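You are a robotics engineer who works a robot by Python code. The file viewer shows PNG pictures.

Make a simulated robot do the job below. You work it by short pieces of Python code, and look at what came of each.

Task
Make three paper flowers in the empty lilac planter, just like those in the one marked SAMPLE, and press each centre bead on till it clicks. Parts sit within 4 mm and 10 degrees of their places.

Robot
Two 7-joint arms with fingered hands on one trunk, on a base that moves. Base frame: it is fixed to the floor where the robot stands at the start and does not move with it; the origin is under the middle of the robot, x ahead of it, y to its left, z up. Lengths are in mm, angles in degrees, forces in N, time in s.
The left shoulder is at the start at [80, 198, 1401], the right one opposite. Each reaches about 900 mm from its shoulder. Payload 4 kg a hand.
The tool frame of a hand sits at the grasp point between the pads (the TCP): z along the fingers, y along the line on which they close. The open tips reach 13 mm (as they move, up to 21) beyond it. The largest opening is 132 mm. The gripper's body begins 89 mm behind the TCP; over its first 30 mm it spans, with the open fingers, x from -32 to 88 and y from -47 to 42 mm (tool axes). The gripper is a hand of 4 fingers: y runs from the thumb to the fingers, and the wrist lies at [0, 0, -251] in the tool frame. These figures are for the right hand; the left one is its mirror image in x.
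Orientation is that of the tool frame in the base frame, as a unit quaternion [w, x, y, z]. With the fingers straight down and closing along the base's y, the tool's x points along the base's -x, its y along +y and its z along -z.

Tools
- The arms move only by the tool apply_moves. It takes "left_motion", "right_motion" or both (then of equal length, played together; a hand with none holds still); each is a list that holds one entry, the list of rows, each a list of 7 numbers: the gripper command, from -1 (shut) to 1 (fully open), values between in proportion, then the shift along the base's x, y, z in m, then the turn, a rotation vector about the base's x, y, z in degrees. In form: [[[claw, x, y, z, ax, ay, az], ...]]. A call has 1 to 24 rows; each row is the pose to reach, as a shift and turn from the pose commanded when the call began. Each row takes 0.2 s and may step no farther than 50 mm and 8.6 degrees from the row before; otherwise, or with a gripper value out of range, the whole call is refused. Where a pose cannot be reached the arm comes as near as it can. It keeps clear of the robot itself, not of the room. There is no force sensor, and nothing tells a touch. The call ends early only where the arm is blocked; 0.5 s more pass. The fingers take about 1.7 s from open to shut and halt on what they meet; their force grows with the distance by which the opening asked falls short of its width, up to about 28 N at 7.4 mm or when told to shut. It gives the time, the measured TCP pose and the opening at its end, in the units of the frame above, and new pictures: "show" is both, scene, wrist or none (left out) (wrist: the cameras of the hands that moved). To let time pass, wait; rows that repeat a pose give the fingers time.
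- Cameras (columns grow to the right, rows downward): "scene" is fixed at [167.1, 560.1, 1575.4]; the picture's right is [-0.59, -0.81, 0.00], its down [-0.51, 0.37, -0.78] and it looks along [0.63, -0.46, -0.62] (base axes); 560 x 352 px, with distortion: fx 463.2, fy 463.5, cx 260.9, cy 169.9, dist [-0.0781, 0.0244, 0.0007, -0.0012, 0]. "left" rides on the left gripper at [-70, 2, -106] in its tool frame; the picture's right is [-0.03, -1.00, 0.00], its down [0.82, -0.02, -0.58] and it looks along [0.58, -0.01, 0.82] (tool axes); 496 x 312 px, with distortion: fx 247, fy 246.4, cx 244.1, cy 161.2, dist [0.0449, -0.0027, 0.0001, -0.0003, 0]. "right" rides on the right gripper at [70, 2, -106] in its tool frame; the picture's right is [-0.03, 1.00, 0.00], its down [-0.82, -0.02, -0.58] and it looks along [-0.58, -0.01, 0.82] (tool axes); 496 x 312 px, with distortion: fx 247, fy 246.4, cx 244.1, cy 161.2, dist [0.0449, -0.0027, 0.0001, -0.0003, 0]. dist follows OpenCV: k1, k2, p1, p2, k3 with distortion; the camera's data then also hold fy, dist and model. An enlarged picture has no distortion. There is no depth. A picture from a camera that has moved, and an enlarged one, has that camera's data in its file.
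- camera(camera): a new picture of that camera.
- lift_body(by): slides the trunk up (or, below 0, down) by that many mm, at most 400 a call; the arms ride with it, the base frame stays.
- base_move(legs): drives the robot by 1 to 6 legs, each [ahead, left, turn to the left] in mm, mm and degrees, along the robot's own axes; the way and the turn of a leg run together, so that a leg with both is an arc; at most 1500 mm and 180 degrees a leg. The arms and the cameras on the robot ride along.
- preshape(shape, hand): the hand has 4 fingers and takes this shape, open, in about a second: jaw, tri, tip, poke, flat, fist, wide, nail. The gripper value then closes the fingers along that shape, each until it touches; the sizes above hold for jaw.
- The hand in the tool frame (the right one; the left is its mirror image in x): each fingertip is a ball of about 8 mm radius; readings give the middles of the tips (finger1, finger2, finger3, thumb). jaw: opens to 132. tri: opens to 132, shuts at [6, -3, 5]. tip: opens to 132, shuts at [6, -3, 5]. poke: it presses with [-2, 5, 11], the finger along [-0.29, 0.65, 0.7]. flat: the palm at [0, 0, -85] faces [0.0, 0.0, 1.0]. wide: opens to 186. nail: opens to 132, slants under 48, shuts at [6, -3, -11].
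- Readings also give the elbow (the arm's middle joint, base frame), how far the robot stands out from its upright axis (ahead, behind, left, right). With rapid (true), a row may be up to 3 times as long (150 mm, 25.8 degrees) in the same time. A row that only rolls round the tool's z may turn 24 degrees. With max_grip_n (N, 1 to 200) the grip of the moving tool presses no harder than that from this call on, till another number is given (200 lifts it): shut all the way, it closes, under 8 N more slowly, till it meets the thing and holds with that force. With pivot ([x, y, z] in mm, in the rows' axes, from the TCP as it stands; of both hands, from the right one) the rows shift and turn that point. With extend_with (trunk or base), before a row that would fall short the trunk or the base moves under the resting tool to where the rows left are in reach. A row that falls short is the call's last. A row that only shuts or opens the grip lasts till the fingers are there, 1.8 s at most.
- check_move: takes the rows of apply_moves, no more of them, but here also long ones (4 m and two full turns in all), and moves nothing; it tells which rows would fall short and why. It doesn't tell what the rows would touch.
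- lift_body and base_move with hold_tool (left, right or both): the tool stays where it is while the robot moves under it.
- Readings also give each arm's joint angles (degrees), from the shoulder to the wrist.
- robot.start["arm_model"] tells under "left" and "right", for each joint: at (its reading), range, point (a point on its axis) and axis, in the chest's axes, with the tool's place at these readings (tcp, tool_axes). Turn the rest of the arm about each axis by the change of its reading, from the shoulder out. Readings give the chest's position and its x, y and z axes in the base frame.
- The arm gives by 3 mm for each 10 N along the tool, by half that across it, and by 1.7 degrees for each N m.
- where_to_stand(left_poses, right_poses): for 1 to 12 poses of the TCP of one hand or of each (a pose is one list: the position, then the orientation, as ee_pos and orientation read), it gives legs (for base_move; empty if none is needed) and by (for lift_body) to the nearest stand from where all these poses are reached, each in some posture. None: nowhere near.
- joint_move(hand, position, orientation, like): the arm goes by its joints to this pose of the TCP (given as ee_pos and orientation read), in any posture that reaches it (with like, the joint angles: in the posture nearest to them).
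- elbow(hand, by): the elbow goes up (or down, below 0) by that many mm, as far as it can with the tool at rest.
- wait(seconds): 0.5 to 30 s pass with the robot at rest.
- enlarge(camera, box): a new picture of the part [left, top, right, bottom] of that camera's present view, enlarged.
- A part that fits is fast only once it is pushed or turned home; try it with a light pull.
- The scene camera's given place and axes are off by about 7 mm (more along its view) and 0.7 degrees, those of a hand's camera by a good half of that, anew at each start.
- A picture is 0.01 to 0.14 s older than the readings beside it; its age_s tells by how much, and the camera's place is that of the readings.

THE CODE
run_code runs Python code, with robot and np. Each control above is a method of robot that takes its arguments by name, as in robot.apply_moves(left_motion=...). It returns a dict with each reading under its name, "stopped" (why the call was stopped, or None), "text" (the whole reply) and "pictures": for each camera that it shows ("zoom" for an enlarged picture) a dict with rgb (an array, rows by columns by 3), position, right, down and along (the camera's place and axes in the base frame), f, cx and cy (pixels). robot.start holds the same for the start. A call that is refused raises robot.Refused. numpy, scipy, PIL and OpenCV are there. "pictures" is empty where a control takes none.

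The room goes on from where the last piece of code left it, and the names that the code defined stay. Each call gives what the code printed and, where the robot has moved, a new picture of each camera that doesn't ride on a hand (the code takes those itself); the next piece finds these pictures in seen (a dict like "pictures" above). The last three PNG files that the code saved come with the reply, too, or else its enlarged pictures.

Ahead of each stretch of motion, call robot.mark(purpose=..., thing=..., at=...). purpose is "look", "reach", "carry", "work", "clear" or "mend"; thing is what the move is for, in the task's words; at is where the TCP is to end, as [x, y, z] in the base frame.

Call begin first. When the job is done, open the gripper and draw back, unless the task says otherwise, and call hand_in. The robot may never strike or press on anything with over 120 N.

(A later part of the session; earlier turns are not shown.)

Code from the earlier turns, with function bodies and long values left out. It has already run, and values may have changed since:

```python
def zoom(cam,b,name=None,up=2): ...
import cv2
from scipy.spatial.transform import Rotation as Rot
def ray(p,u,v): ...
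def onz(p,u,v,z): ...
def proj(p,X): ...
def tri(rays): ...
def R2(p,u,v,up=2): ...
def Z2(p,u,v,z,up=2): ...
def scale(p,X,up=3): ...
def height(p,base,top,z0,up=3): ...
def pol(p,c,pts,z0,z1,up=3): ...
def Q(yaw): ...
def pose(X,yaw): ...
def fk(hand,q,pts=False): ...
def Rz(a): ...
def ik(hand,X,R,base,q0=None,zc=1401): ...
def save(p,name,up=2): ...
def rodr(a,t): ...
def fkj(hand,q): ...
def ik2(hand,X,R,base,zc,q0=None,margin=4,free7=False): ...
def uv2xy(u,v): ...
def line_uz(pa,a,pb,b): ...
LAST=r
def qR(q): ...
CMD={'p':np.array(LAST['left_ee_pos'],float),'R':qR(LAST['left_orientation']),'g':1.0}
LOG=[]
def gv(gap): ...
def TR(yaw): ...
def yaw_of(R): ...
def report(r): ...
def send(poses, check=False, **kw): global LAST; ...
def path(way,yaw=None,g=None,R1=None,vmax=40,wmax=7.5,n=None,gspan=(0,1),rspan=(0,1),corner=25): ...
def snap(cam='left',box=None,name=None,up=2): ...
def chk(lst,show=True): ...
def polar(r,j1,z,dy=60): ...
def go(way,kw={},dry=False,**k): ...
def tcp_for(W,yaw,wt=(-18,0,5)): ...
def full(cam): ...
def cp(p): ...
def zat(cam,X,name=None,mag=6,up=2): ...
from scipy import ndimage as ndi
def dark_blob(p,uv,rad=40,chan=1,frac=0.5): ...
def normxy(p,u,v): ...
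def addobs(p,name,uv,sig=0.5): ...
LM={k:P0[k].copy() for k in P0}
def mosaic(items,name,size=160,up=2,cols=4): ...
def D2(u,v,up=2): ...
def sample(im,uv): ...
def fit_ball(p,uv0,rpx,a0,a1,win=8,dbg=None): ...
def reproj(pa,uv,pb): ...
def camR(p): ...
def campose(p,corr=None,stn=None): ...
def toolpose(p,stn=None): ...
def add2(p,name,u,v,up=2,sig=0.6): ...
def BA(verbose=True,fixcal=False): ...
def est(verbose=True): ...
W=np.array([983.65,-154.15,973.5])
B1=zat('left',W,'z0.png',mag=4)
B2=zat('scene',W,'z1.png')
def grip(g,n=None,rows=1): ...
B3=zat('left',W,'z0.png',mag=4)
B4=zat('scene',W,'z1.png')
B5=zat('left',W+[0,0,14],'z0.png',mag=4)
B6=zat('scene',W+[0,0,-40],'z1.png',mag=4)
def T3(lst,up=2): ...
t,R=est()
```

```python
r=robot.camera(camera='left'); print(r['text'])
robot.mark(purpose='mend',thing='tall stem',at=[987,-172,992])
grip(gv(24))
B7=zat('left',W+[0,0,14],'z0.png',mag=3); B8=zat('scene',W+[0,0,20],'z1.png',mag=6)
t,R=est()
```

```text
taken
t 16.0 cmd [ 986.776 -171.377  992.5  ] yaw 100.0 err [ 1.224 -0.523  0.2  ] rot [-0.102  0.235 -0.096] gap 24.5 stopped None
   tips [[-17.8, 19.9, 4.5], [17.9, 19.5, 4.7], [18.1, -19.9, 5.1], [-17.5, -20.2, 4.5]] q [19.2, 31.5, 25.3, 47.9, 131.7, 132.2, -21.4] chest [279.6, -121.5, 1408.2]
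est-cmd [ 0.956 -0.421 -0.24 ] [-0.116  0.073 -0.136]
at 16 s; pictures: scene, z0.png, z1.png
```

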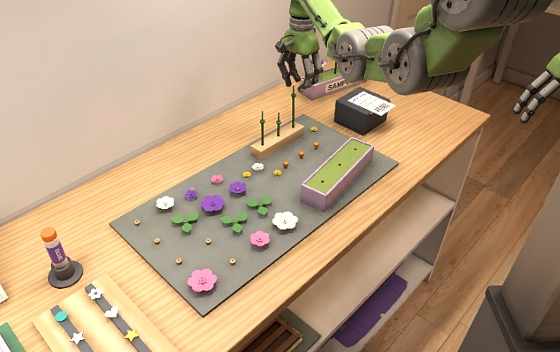

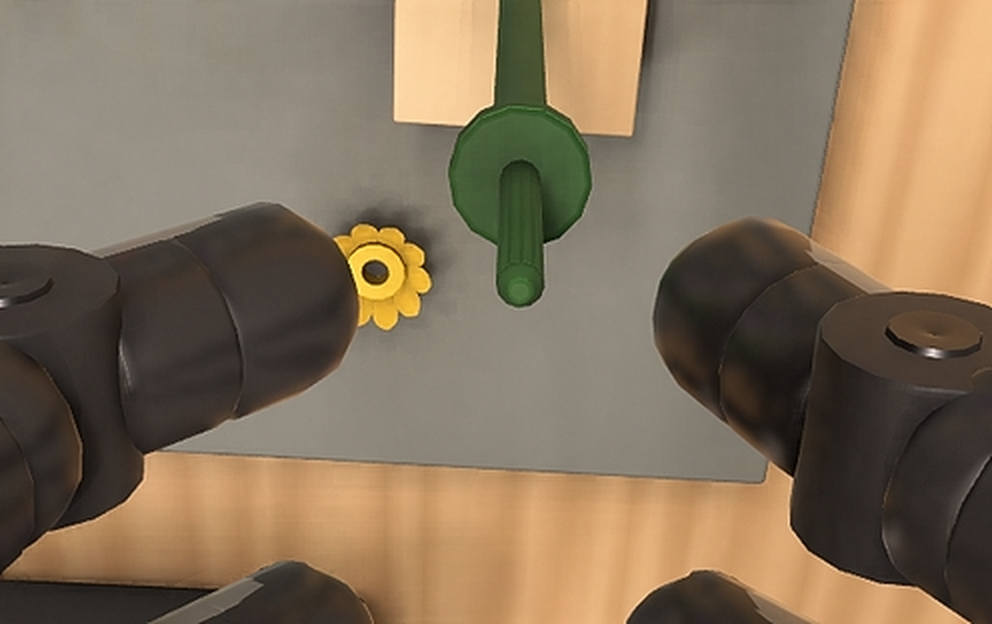

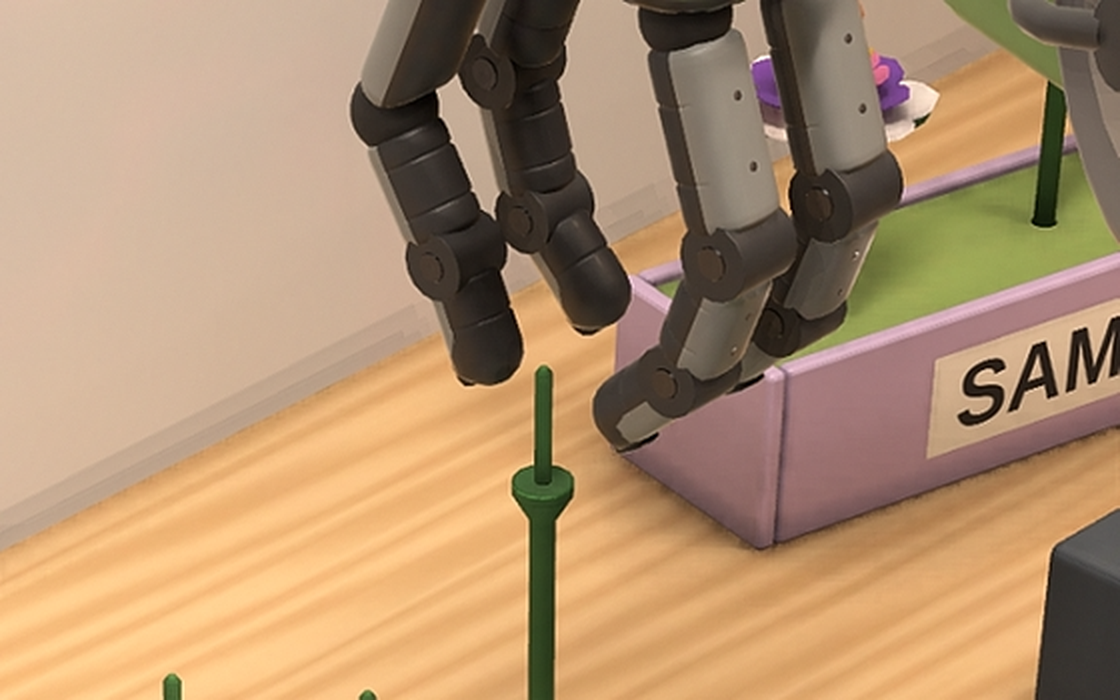

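```python
tip,e=T3([(B7,520,289),(B8,544,367)]); col,e2=T3([(B7,521,174),(B8,543,481)]); print(tip,e,col,e2)
ax=(tip-col)/np.linalg.norm(tip-col); print(ax)
W=col-ax*19; print(W)
T=tcp_for(W,100)-[0.5,-0.3,0]
go([T],vmax=14)
t,R=est()
B9=zat('left',W,'z0.png',mag=3); B10=zat('scene',W+[0,0,0],'z1.png',mag=6)
```

```text
[ 984.966 -150.799  990.294] [0.091 0.091] [ 985.284 -152.104  961.379] [0.224 0.224]
[-0.011  0.045  0.999]
[ 985.493 -152.961  942.4  ]
t 17.3 cmd [ 988.119 -170.387  947.4  ] yaw 100.0 err [ 1.581 -0.113  1.   ] rot [-0.102  0.235 -0.096] gap 24.4 stopped None
   tips [[-17.8, 19.9, 4.5], [17.9, 19.5, 4.7], [18.1, -19.9, 5.1], [-17.5, -20.2, 4.5]] q [19.3, 33.4, 18.2, 46.9, 138.2, 121.9, -15.1] chest [279.5, -121.2, 1408.2]
est-cmd [ 0.972 -0.4    0.386] [-0.093  0.163 -0.231]
at 17 s; pictures: scene, z0.png, z1.png
```

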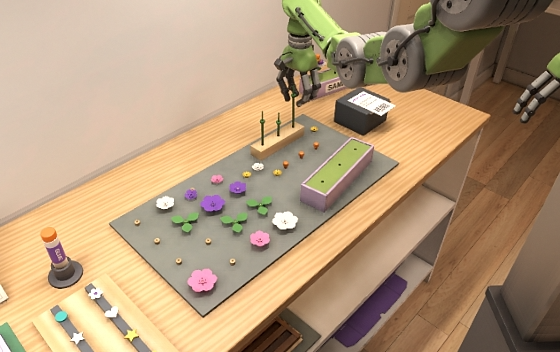

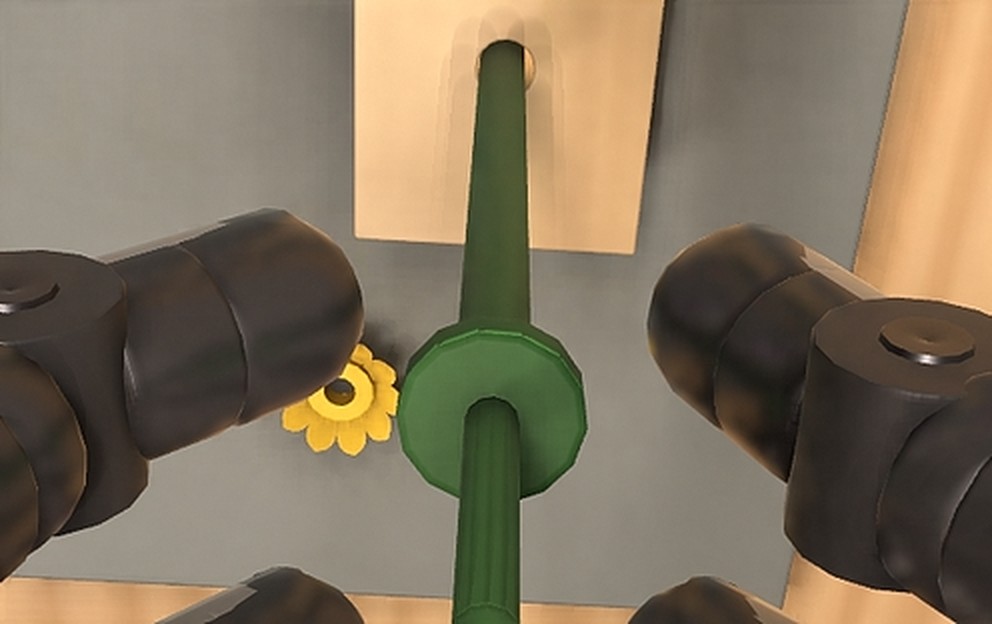

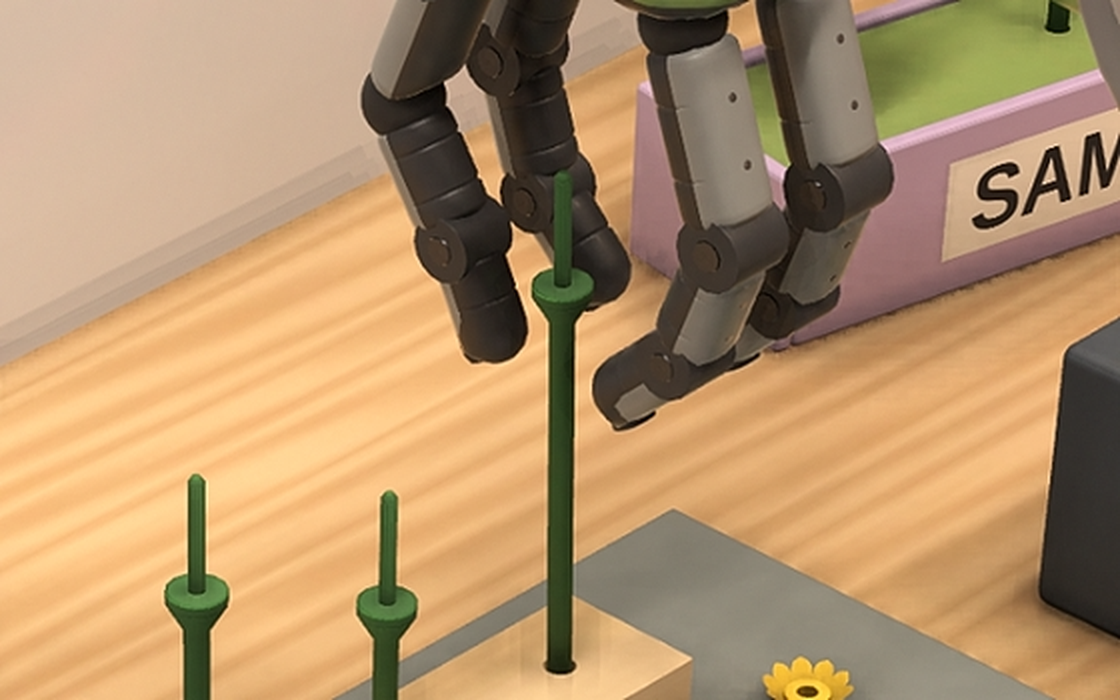

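```python
col,e=T3([(B9,493,414),(B10,563,286)]); bas,e2=T3([(B9,506,64),(B10,560,666)])
print(col,e,bas,e2)
c=R.T@(col-t); b=R.T@(bas-t); print('tool col',c,'base',b,'at tips',c+(b-c)*(5-c[2])/(b[2]-c[2]))
```

```text
[ 985.392 -152.708  960.527] [0.041 0.041] [ 986.847 -158.178  855.305] [0.245 0.245]
tool col [-18.43    0.617 -12.76 ] base [-12.91   -0.214  92.466] at tips [-17.498   0.476   5.   ]
at 17 s; pictures: none, as the robot has not moved
```

```python
send([(CMD['p']+[-0.4,-0.5,0],CMD['R'],CMD['g']),(CMD['p']+[-0.4,-0.5,0],CMD['R'],-1.0),(CMD['p']+[-0.4,-0.5,0],CMD['R'],-1.0)],max_grip_n=3)
t,R=est()
B11=zat('left',W,'z0.png',mag=3); B12=zat('scene',W+[0,0,0],'z1.png',mag=6)
```

```text
t 19.0 cmd [ 987.719 -170.887  947.4  ] yaw 100.0 err [-0.119  0.087  0.7  ] rot [-0.102  0.235 -0.096] gap 0.5 stopped None
   tips [[-17.8, 10.8, 4.9], [18.5, 6.0, 4.8], [17.7, -7.5, 4.5], [-18.3, -7.0, 5.4]] q [19.2, 33.3, 18.2, 47.0, 138.1, 121.9, -15.0] chest [279.6, -121.3, 1408.2]
est-cmd [ 0.217 -0.014  0.408] [-0.124  0.139 -0.11 ]
at 19 s; pictures: scene, z0.png, z1.png
```

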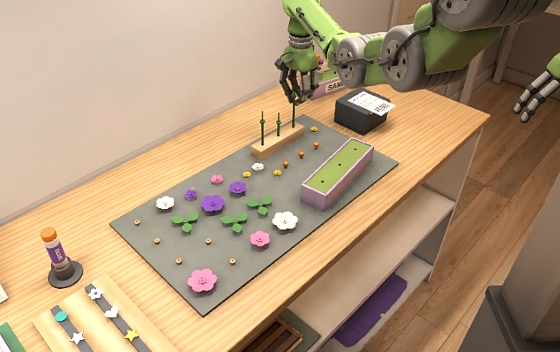

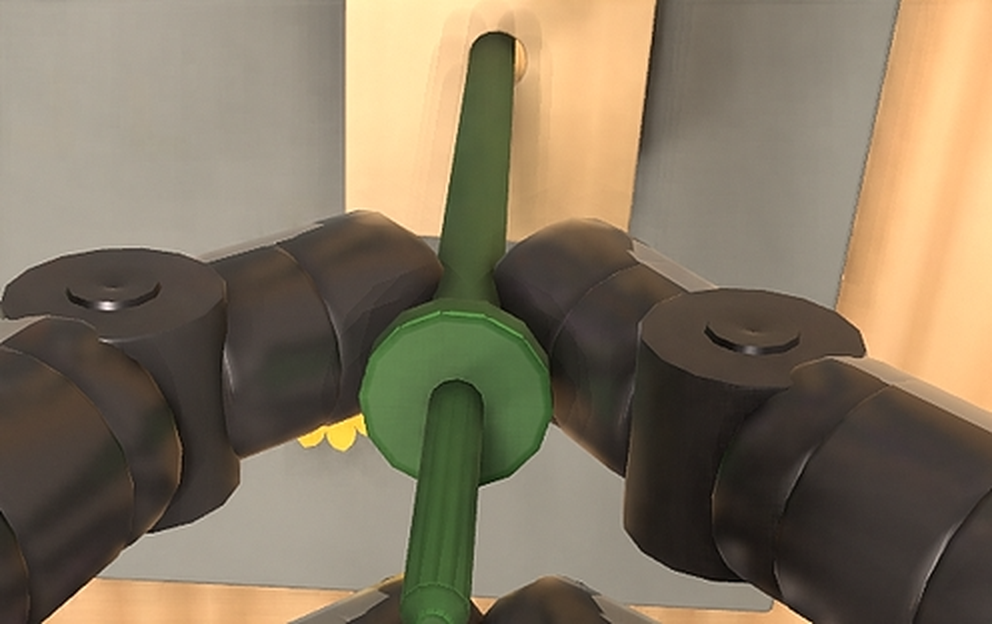

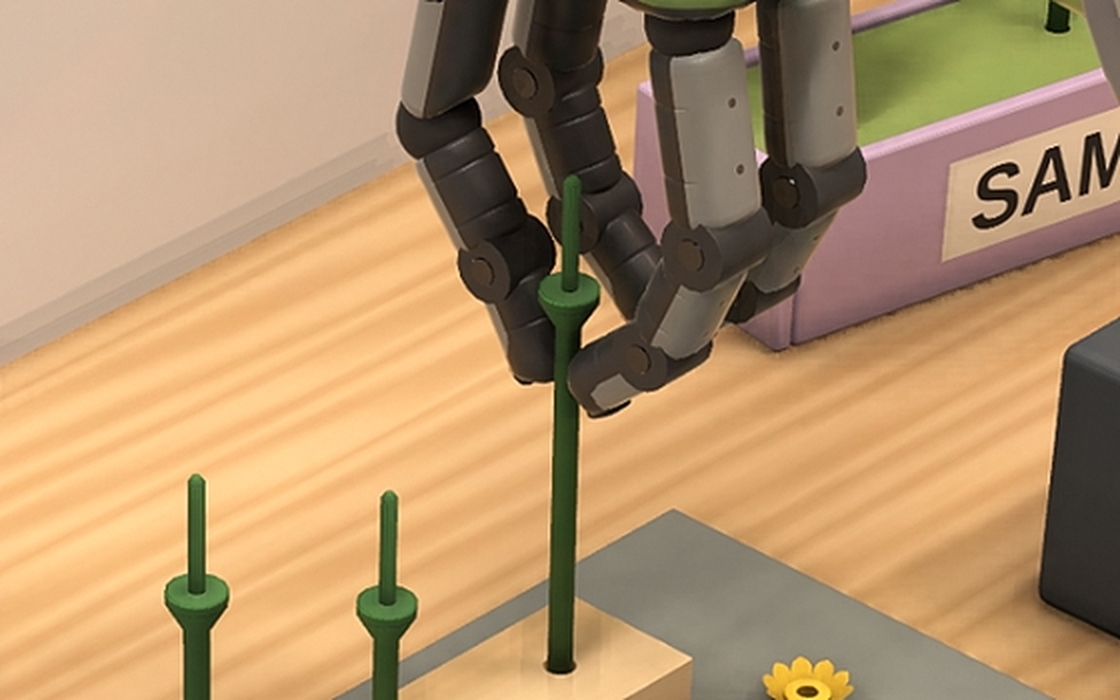

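```python
def tool_of(X,p=None):
    t,R=toolpose(p or full('left')); return R.T@(np.array(X)-t)
col,e=T3([(B11,456,396),(B12,569,290)]); bas,e2=T3([(B11,499,57),(B12,560,666)])
c=tool_of(col); b=tool_of(bas); print(col,e,bas,e2); print('tool col',c,'base',b,'at tips',c+(b-c)*(5-c[2])/(b[2]-c[2]))
ax=(col-bas)/np.linalg.norm(col-bas)
robot.mark(purpose='carry',thing='tall stem',at=[770,-140,990])
go([CMD['p']+ax*12],vmax=8)
B13=snap('left',[160,43,326,147],'z0.png'); B14=zat('scene',W+[0,0,0],'z1.png',mag=6)
```

```text
[ 982.184 -151.497  961.253] [0.262 0.262] [ 986.359 -157.364  855.816] [0.543 0.543]
tool col [-20.081   2.37  -13.473] base [-13.764  -1.025  91.966] at tips [-18.974   1.775   5.   ]
t 20.2 cmd [ 987.245 -170.221  959.372] yaw 100.0 err [ 1.455  1.621 -0.372] rot [-0.102  0.235 -0.096] gap 0.1 stopped None
   tips [[-17.8, 10.8, 4.9], [18.5, 6.0, 4.8], [17.7, -6.1, 5.2], [-18.3, -7.0, 5.4]] q [19.4, 32.5, 20.3, 47.6, 136.3, 124.9, -17.0] chest [279.8, -121.3, 1408.2]
at 20 s; pictures: scene, z0.png, z1.png
```

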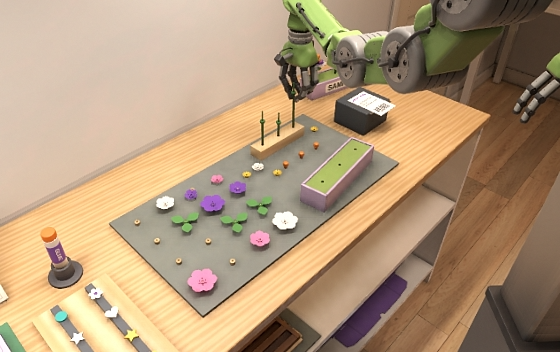

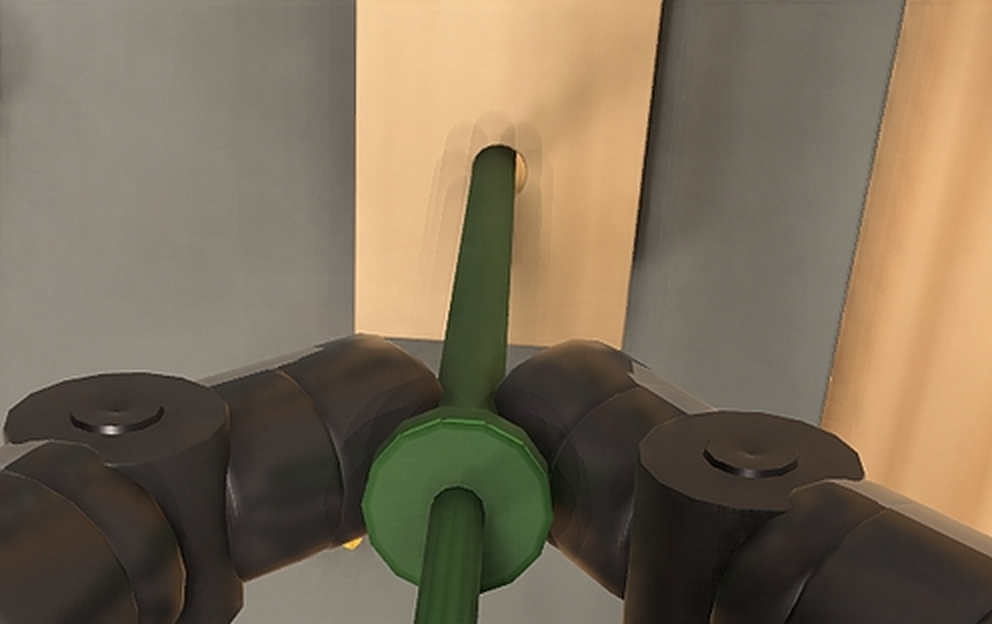

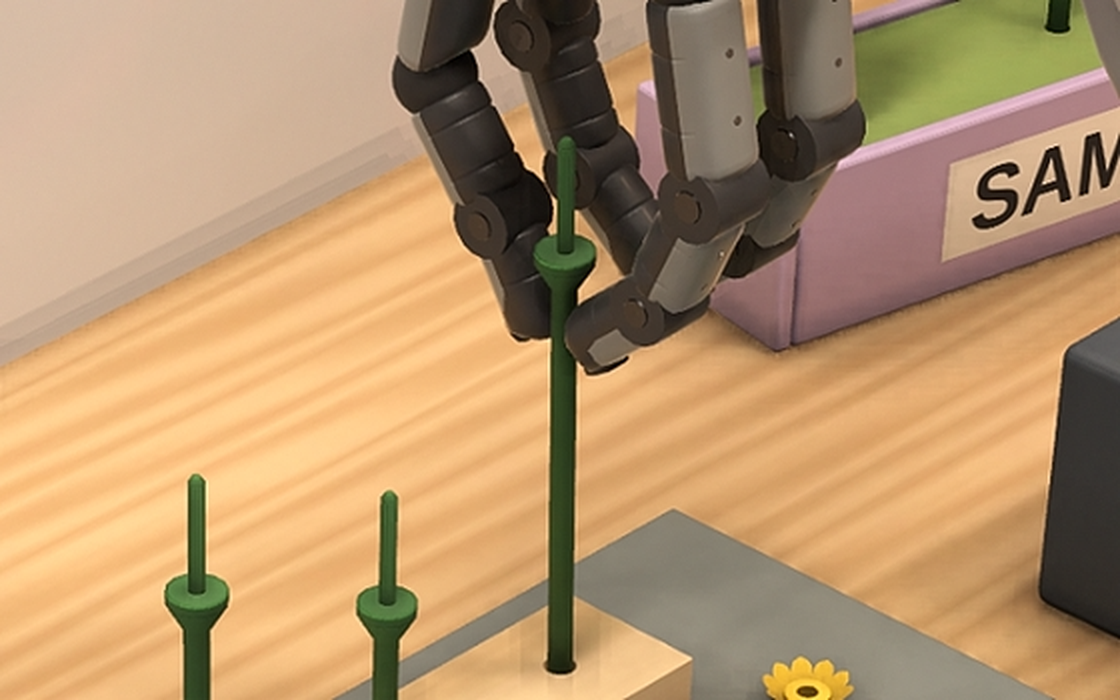

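```python
def wait(s):
    global LAST
    r=robot.wait(seconds=s); LAST=r; LOG.append({'cmd':(CMD['p'].copy(),CMD['R'].copy(),CMD['g']),'r':{k:v for k,v in r.items() if k!='pictures'}}); report(r)
wait(3)
B15=snap('left',[160,43,326,147],'z0.png'); B16=zat('scene',W+[0,0,0],'z1.png',mag=6)
def shift(pa,pb,box):
    x0,y0,x1,y1=box; a=cv2.cvtColor(pa['rgb'],cv2.COLOR_RGB2GRAY).astype(np.float32); b=cv2.cvtColor(pb['rgb'],cv2.COLOR_RGB2GRAY).astype(np.float32)
    m=cv2.matchTemplate(b,a[y0:y1,x0:x1],cv2.TM_CCOEFF_NORMED); y,x=np.unravel_index(m.argmax(),m.shape)
    dx=(m[y,x-1]-m[y,x+1])/(2*(m[y,x-1]-2*m[y,x]+m[y,x+1])); dy=(m[y-1,x]-m[y+1,x])/(2*(m[y-1,x]-2*m[y,x]+m[y+1,x]))
    return np.array([x+dx-x0,y+dy-y0]),m.max()
print('collar',shift(B13,B15,(195,205,262,275)),'finger',shift(B13,B15,(20,190,100,230)),'scene collar',shift(B14,B16,(265,112,300,140)))
```

```text
t 23.2 cmd [ 987.245 -170.221  959.372] yaw 100.0 err [ 1.055  1.521 -0.272] rot [-0.088  0.074 -0.096] gap 0.1 stopped None
   tips [[-17.8, 10.8, 4.9], [18.5, 6.0, 4.8], [17.7, -6.1, 5.2], [-18.3, -7.0, 5.4]] q [19.3, 32.4, 20.3, 47.7, 136.3, 125.0, -16.9] chest [279.5, -121.2, 1408.2]
collar (array([ 1.815, -0.478]), np.float32(0.9507043)) finger (array([1.214, 0.14 ]), np.float32(0.9721792)) scene collar (array([ 0.076, -0.274]), np.float32(0.9822893))
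at 23 s; pictures: scene, z0.png, z1.png
```

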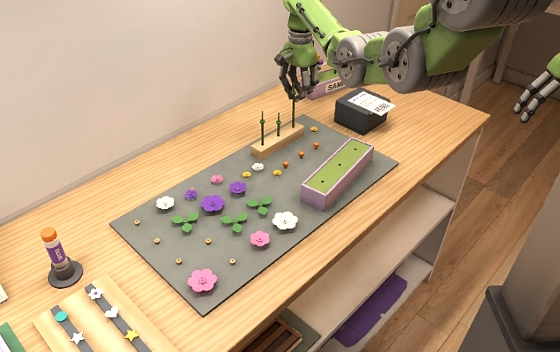

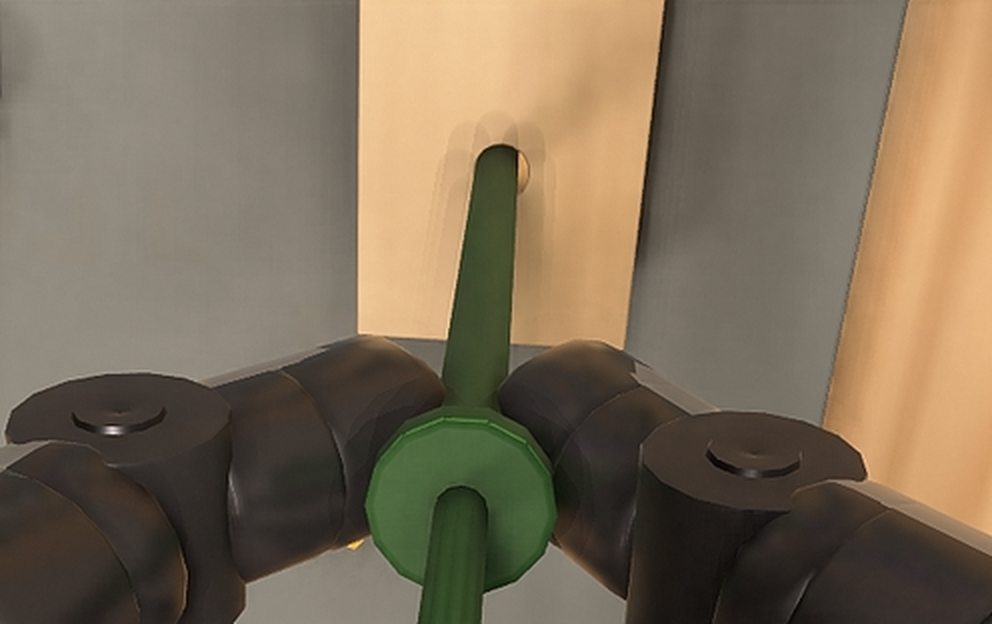

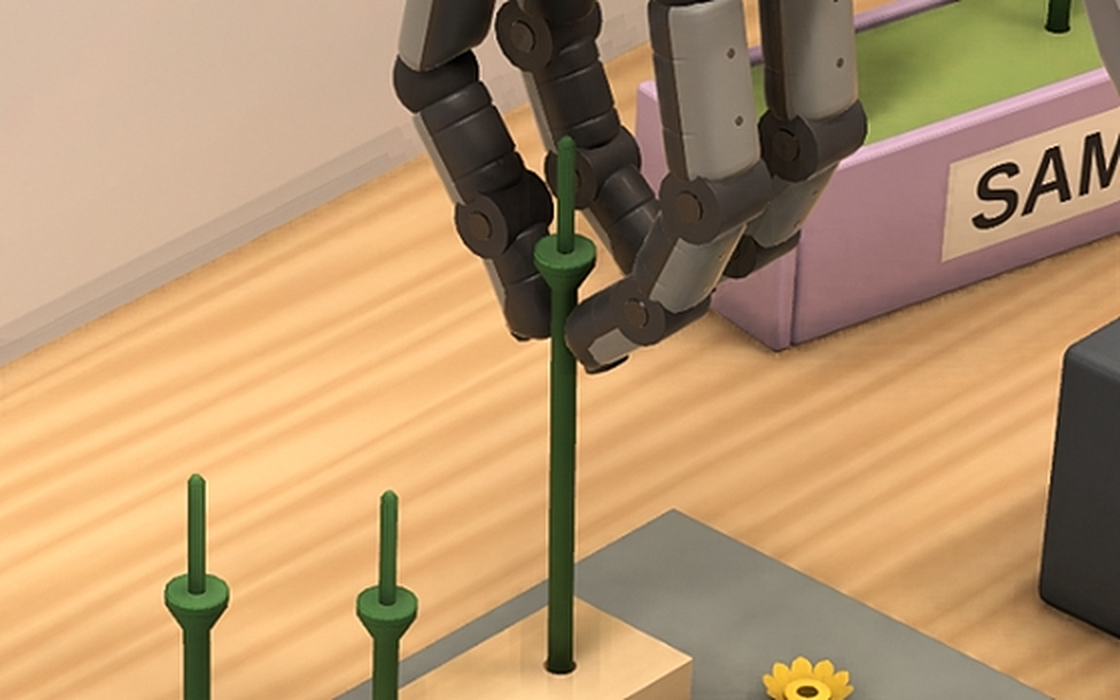

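```python
def align_R(R,d_tool,d_world=(0,0,-1)):
    a=R@np.array(d_tool,float); a/=np.linalg.norm(a); b=np.array(d_world,float); b/=np.linalg.norm(b)
    v=np.cross(a,b); s=np.linalg.norm(v)
    return R if s<1e-9 else Rot.from_rotvec(v/s*np.arcsin(s)).as_matrix()@R
dT=np.array([6.3,-3.4,105.4]); dT/=np.linalg.norm(dT); colT=np.array([-20.1,2.2,-12.3]); botT=colT+dT*131
R1=align_R(TR(100),dT)
T=LM['holeM']+[0,0,16]-R1@botT; print(T)
p0=CMD['p'].copy()
ps=path([p0+ax*24,p0+ax*58,[T[0]+40,T[1],T[2]+10],T],R1=R1,vmax=28,rspan=(0.3,0.9),corner=15); print(len(ps)); print(np.array([p[0] for p in ps]))
go([p0+ax*24,p0+ax*58,[T[0]+40,T[1],T[2]+10],T],R1=R1,vmax=28,rspan=(0.3,0.9),corner=15)
t,R=est()
C1=snap('left',[160,10,326,150],'z0.png'); C2=zat('scene',LM['holeM']+[0,0,60],'z1.png',mag=4)
```

```text
[ 772.7   -141.514 1008.988]
14
[[ 987.098 -170.015  963.083]
 [ 986.657 -169.395  974.215]
 [ 985.923 -168.363  992.768]
 [ 981.152 -166.607 1013.885]
 [ 958.628 -163.106 1017.505]
 [ 932.874 -159.295 1017.766]
 [ 907.121 -155.485 1018.028]
 [ 881.367 -151.674 1018.29 ]
 [ 855.614 -147.864 1018.552]
 [ 829.86  -144.053 1018.813]
 [ 805.19  -141.635 1016.898]
 [ 787.133 -141.514 1012.596]
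 [ 776.308 -141.514 1009.89 ]
 [ 772.7   -141.514 1008.988]]
t 27.3 cmd [ 772.7   -141.514 1008.988] yaw 99.9 err [-0.6   -0.486  1.312] rot [-0.063 -0.276 -0.102] gap 0.1 stopped None
   tips [[-17.5, 10.1, 4.5], [18.5, 6.0, 4.8], [17.7, -6.1, 5.2], [-18.3, -7.0, 5.4]] q [11.9, -28.2, 72.6, 70.4, 103.5, 164.1, -41.1] chest [277.5, -119.6, 1408.6]
est-cmd [ 0.516 -0.407  0.841] [-0.009 -0.05  -0.244]
at 27 s; pictures: scene, z0.png, z1.png
```

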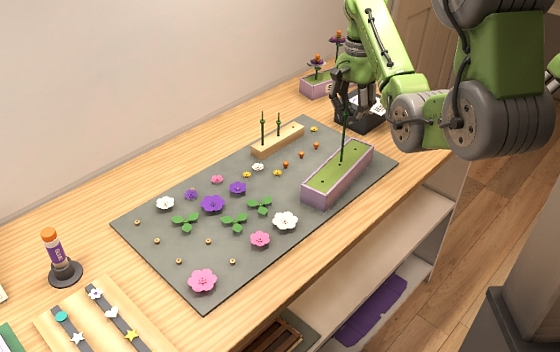

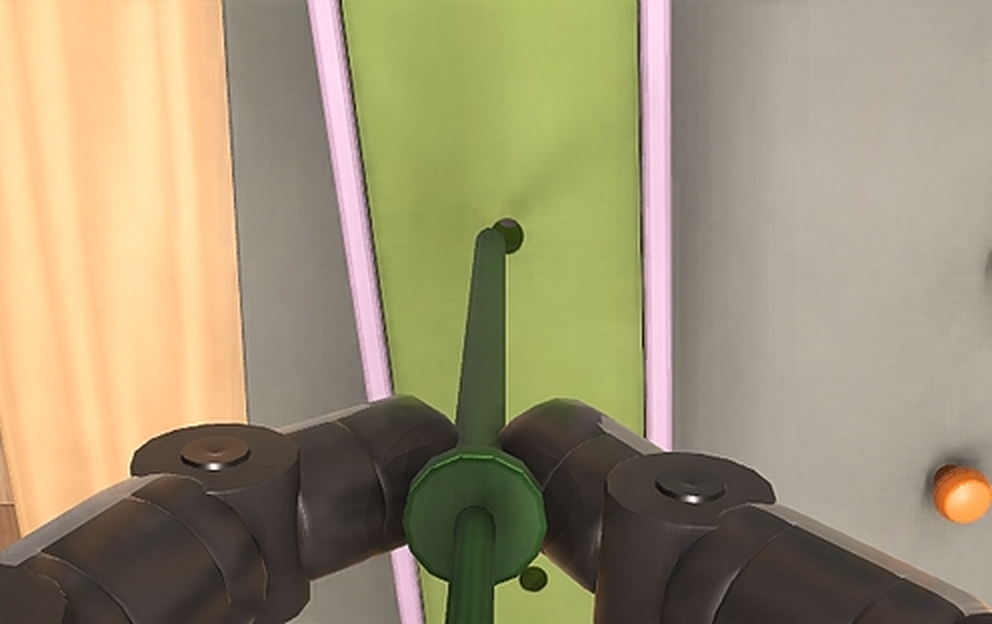

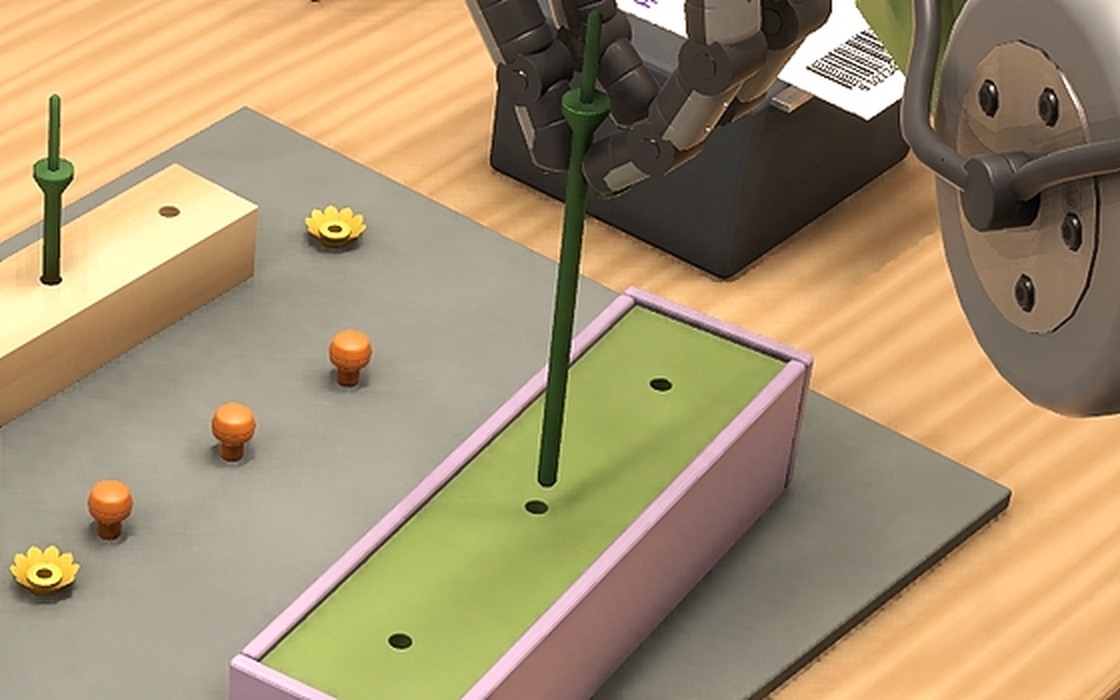

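```python
C3=zat('left',LM['holeM'],'z0.png',up=3); C4=zat('scene',LM['holeM']+[0,0,8],'z1.png',up=3)
C5=zat('left',LM['holeR']); uv,a=dark_blob(C5,proj(cp(C5),LM['holeR']),22); addobs(C5,'holeR',uv); print(uv-proj(cp(C5),LM['holeR']))
def orange_c(p,uv0,rad):
    im=p['rgb'].astype(float); H,W=im.shape[:2]; yy,xx=np.mgrid[:H,:W]
    s=(im[:,:,0]-im[:,:,2])/(im.sum(2)+30); m=(s>0.3)&((xx-uv0[0])**2+(yy-uv0[1])**2<rad**2)
    lab,n=ndi.label(m); k=np.argmax(ndi.sum(m,lab,range(1,n+1)))+1; m=ndi.binary_fill_holes(lab==k)
    return m
print(proj(cp(C3),LM['holeM'])*3+1,proj(cp(C4),LM['holeM'])*3+1)
```

```text
[5.631 5.76 ]
[741.464 456.398] [828.64  573.215]
at 27 s; pictures: z0.png, z1.png
```

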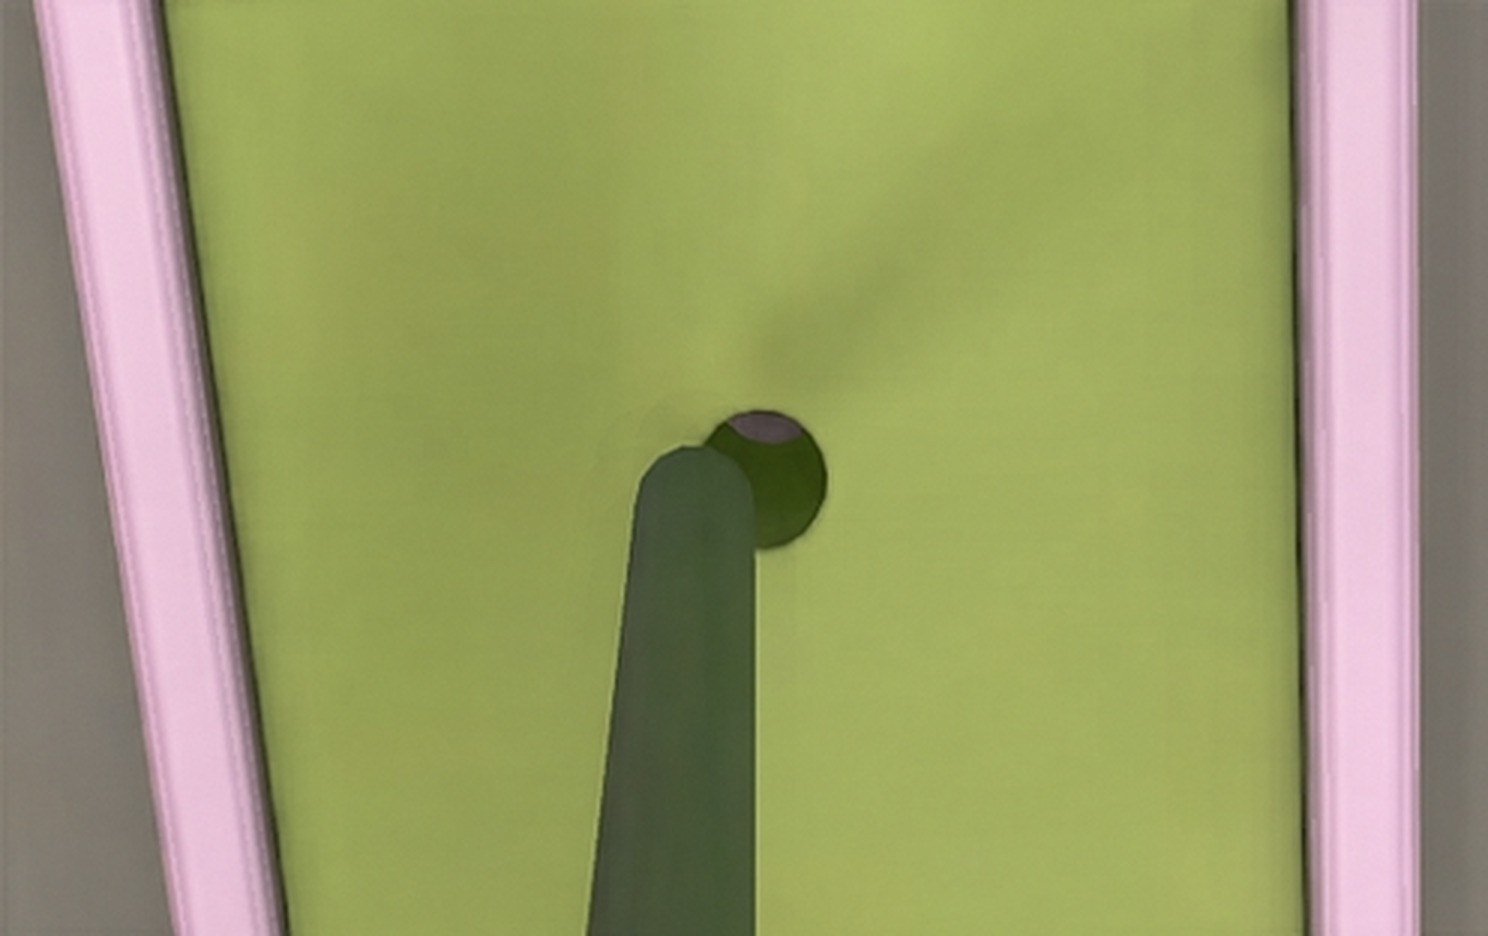

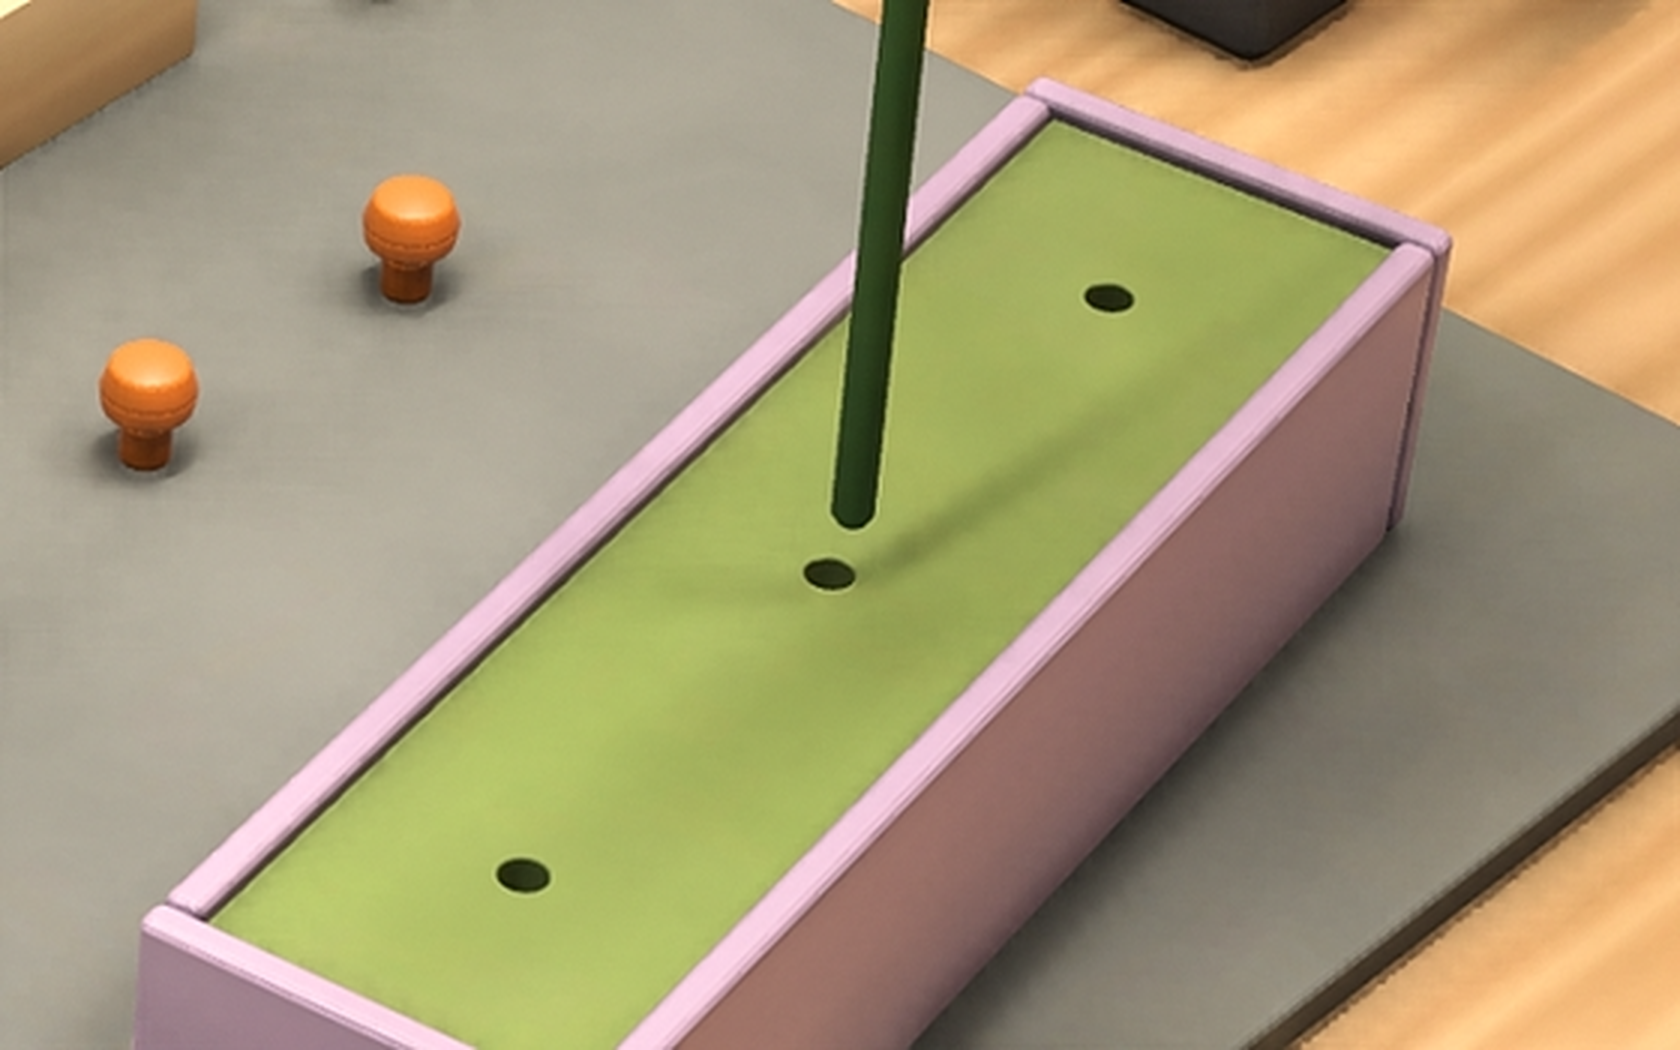

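```python
add2(C3,'holeM',760,479,3); add2(C1,'b3',962,494,2,sig=1.0)
BA()
t,R=est()
bot,e=T3([(C3,695,505),(C4,853,511)],3); col,e2=T3([(C1,475,519),(C2,587,103)]); print(bot,e,col,e2)
ax=(col-bot); print(np.linalg.norm(ax)); ax/=np.linalg.norm(ax); print(ax, bot-LM['holeM'])
```

```text
scene [1.852 2.161 4.482] [-0.057  0.357  0.563] sd [3.04  3.68  3.552] [0.175 0.153 0.119]
left [ 1.018 -0.129 -3.488] [-0.162  0.155  0.079] sd [0.357 0.372 0.62 ] [0.136 0.125 0.1  ]
right [-3.604  2.463  2.182] [-0.425 -0.047  0.044] sd [1.957 2.168 1.671] [0.178 0.194 0.13 ]
('left', -1) [0.29  0.399 0.236] [ 0.024 -0.015 -0.002]
('left', 0) [ 0.117 -0.313 -0.116] [-0.017 -0.006 -0.001]
('left', 1) [-0.37  -0.636  0.307] [-0.025  0.023  0.006]
('left', 2) [ 0.233  0.24  -0.454] [ 0.011 -0.017  0.   ]
('left', 11) [-0.337  0.266  0.014] [ 0.011  0.011 -0.005]
b3 [ 901.812 -169.302  839.851] [0.418 0.438 0.92 ]
holeL [745.788 -45.903 876.479] [0.347 0.359 0.962]
holeM [ 768.117 -122.889  876.61 ] [0.291 0.281 0.925]
holeR [ 790.481 -199.722  876.851] [0.323 0.358 0.925]
leaf [804.24   90.859 838.181] [1.113 0.809 1.335]
pm [881.293 101.624 838.614] [1.373 0.864 1.381]
ps [947.602 119.386 830.265] [1.807 1.003 1.563]
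st3col [ 983.868 -154.33   962.671] [0.427 0.462 0.761]
st3tip [ 983.318 -153.691  991.192] [0.422 0.477 0.741]
wl [726.195  80.74  838.944] [1.06  0.831 1.388]
ws [925.556   9.022 830.653] [1.361 0.762 1.334]
y1 [918.158  49.574 830.63 ] [1.401 0.804 1.366]
y2 [877.551 -16.856 830.818] [1.155 0.677 1.264]
y3 [ 970.115 -224.008  831.587] [0.547 0.644 1.044]
rms 0.3186371201445517
est-cmd [ 0.153 -0.121  0.841] [ 0.002 -0.039 -0.248]
[ 764.947 -122.412  889.55 ] [0.089 0.089] [ 768.132 -122.069 1022.482] [0.073 0.073]
132.97061112848354
[0.024 0.003 1.   ] [-3.17   0.477 12.94 ]
at 27 s; pictures: none, as the robot has not moved
```

```python
def rotto(a,b):
    a=np.array(a,float)/np.linalg.norm(a); b=np.array(b,float)/np.linalg.norm(b); v=np.cross(a,b); s=np.linalg.norm(v)
    return np.eye(3) if s<1e-9 else Rot.from_rotvec(v/s*np.arctan2(s,a@b)).as_matrix()
def corrected(X,ax,Xt,axt=(0,0,1)):
    Rc=rotto(ax,axt); return np.array(Xt)+Rc@(CMD['p']-X),Rc@CMD['R']
p1,R1=corrected(bot,ax,LM['holeM']+[0,0,5])
go([p1],R1=R1,n=3)
C6=zat('left',LM['holeM'],'z0.png',up=3); C7=zat('scene',LM['holeM']+[0,0,8],'z1.png',up=3)
```

```text
t 28.4 cmd [ 773.007 -142.3   1001.15 ] yaw 100.0 err [0.993 0.5   0.05 ] rot [ 0.184  0.318 -0.128] gap 0.1 stopped None
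   tips [[-17.5, 10.1, 4.5], [18.5, 6.0, 4.8], [17.7, -6.1, 5.2], [-18.3, -7.0, 5.4]] q [11.5, -27.9, 69.5, 72.6, 107.7, 158.8, -36.0] chest [277.5, -121.3, 1410.2]
at 28 s; pictures: scene, z0.png, z1.png
```

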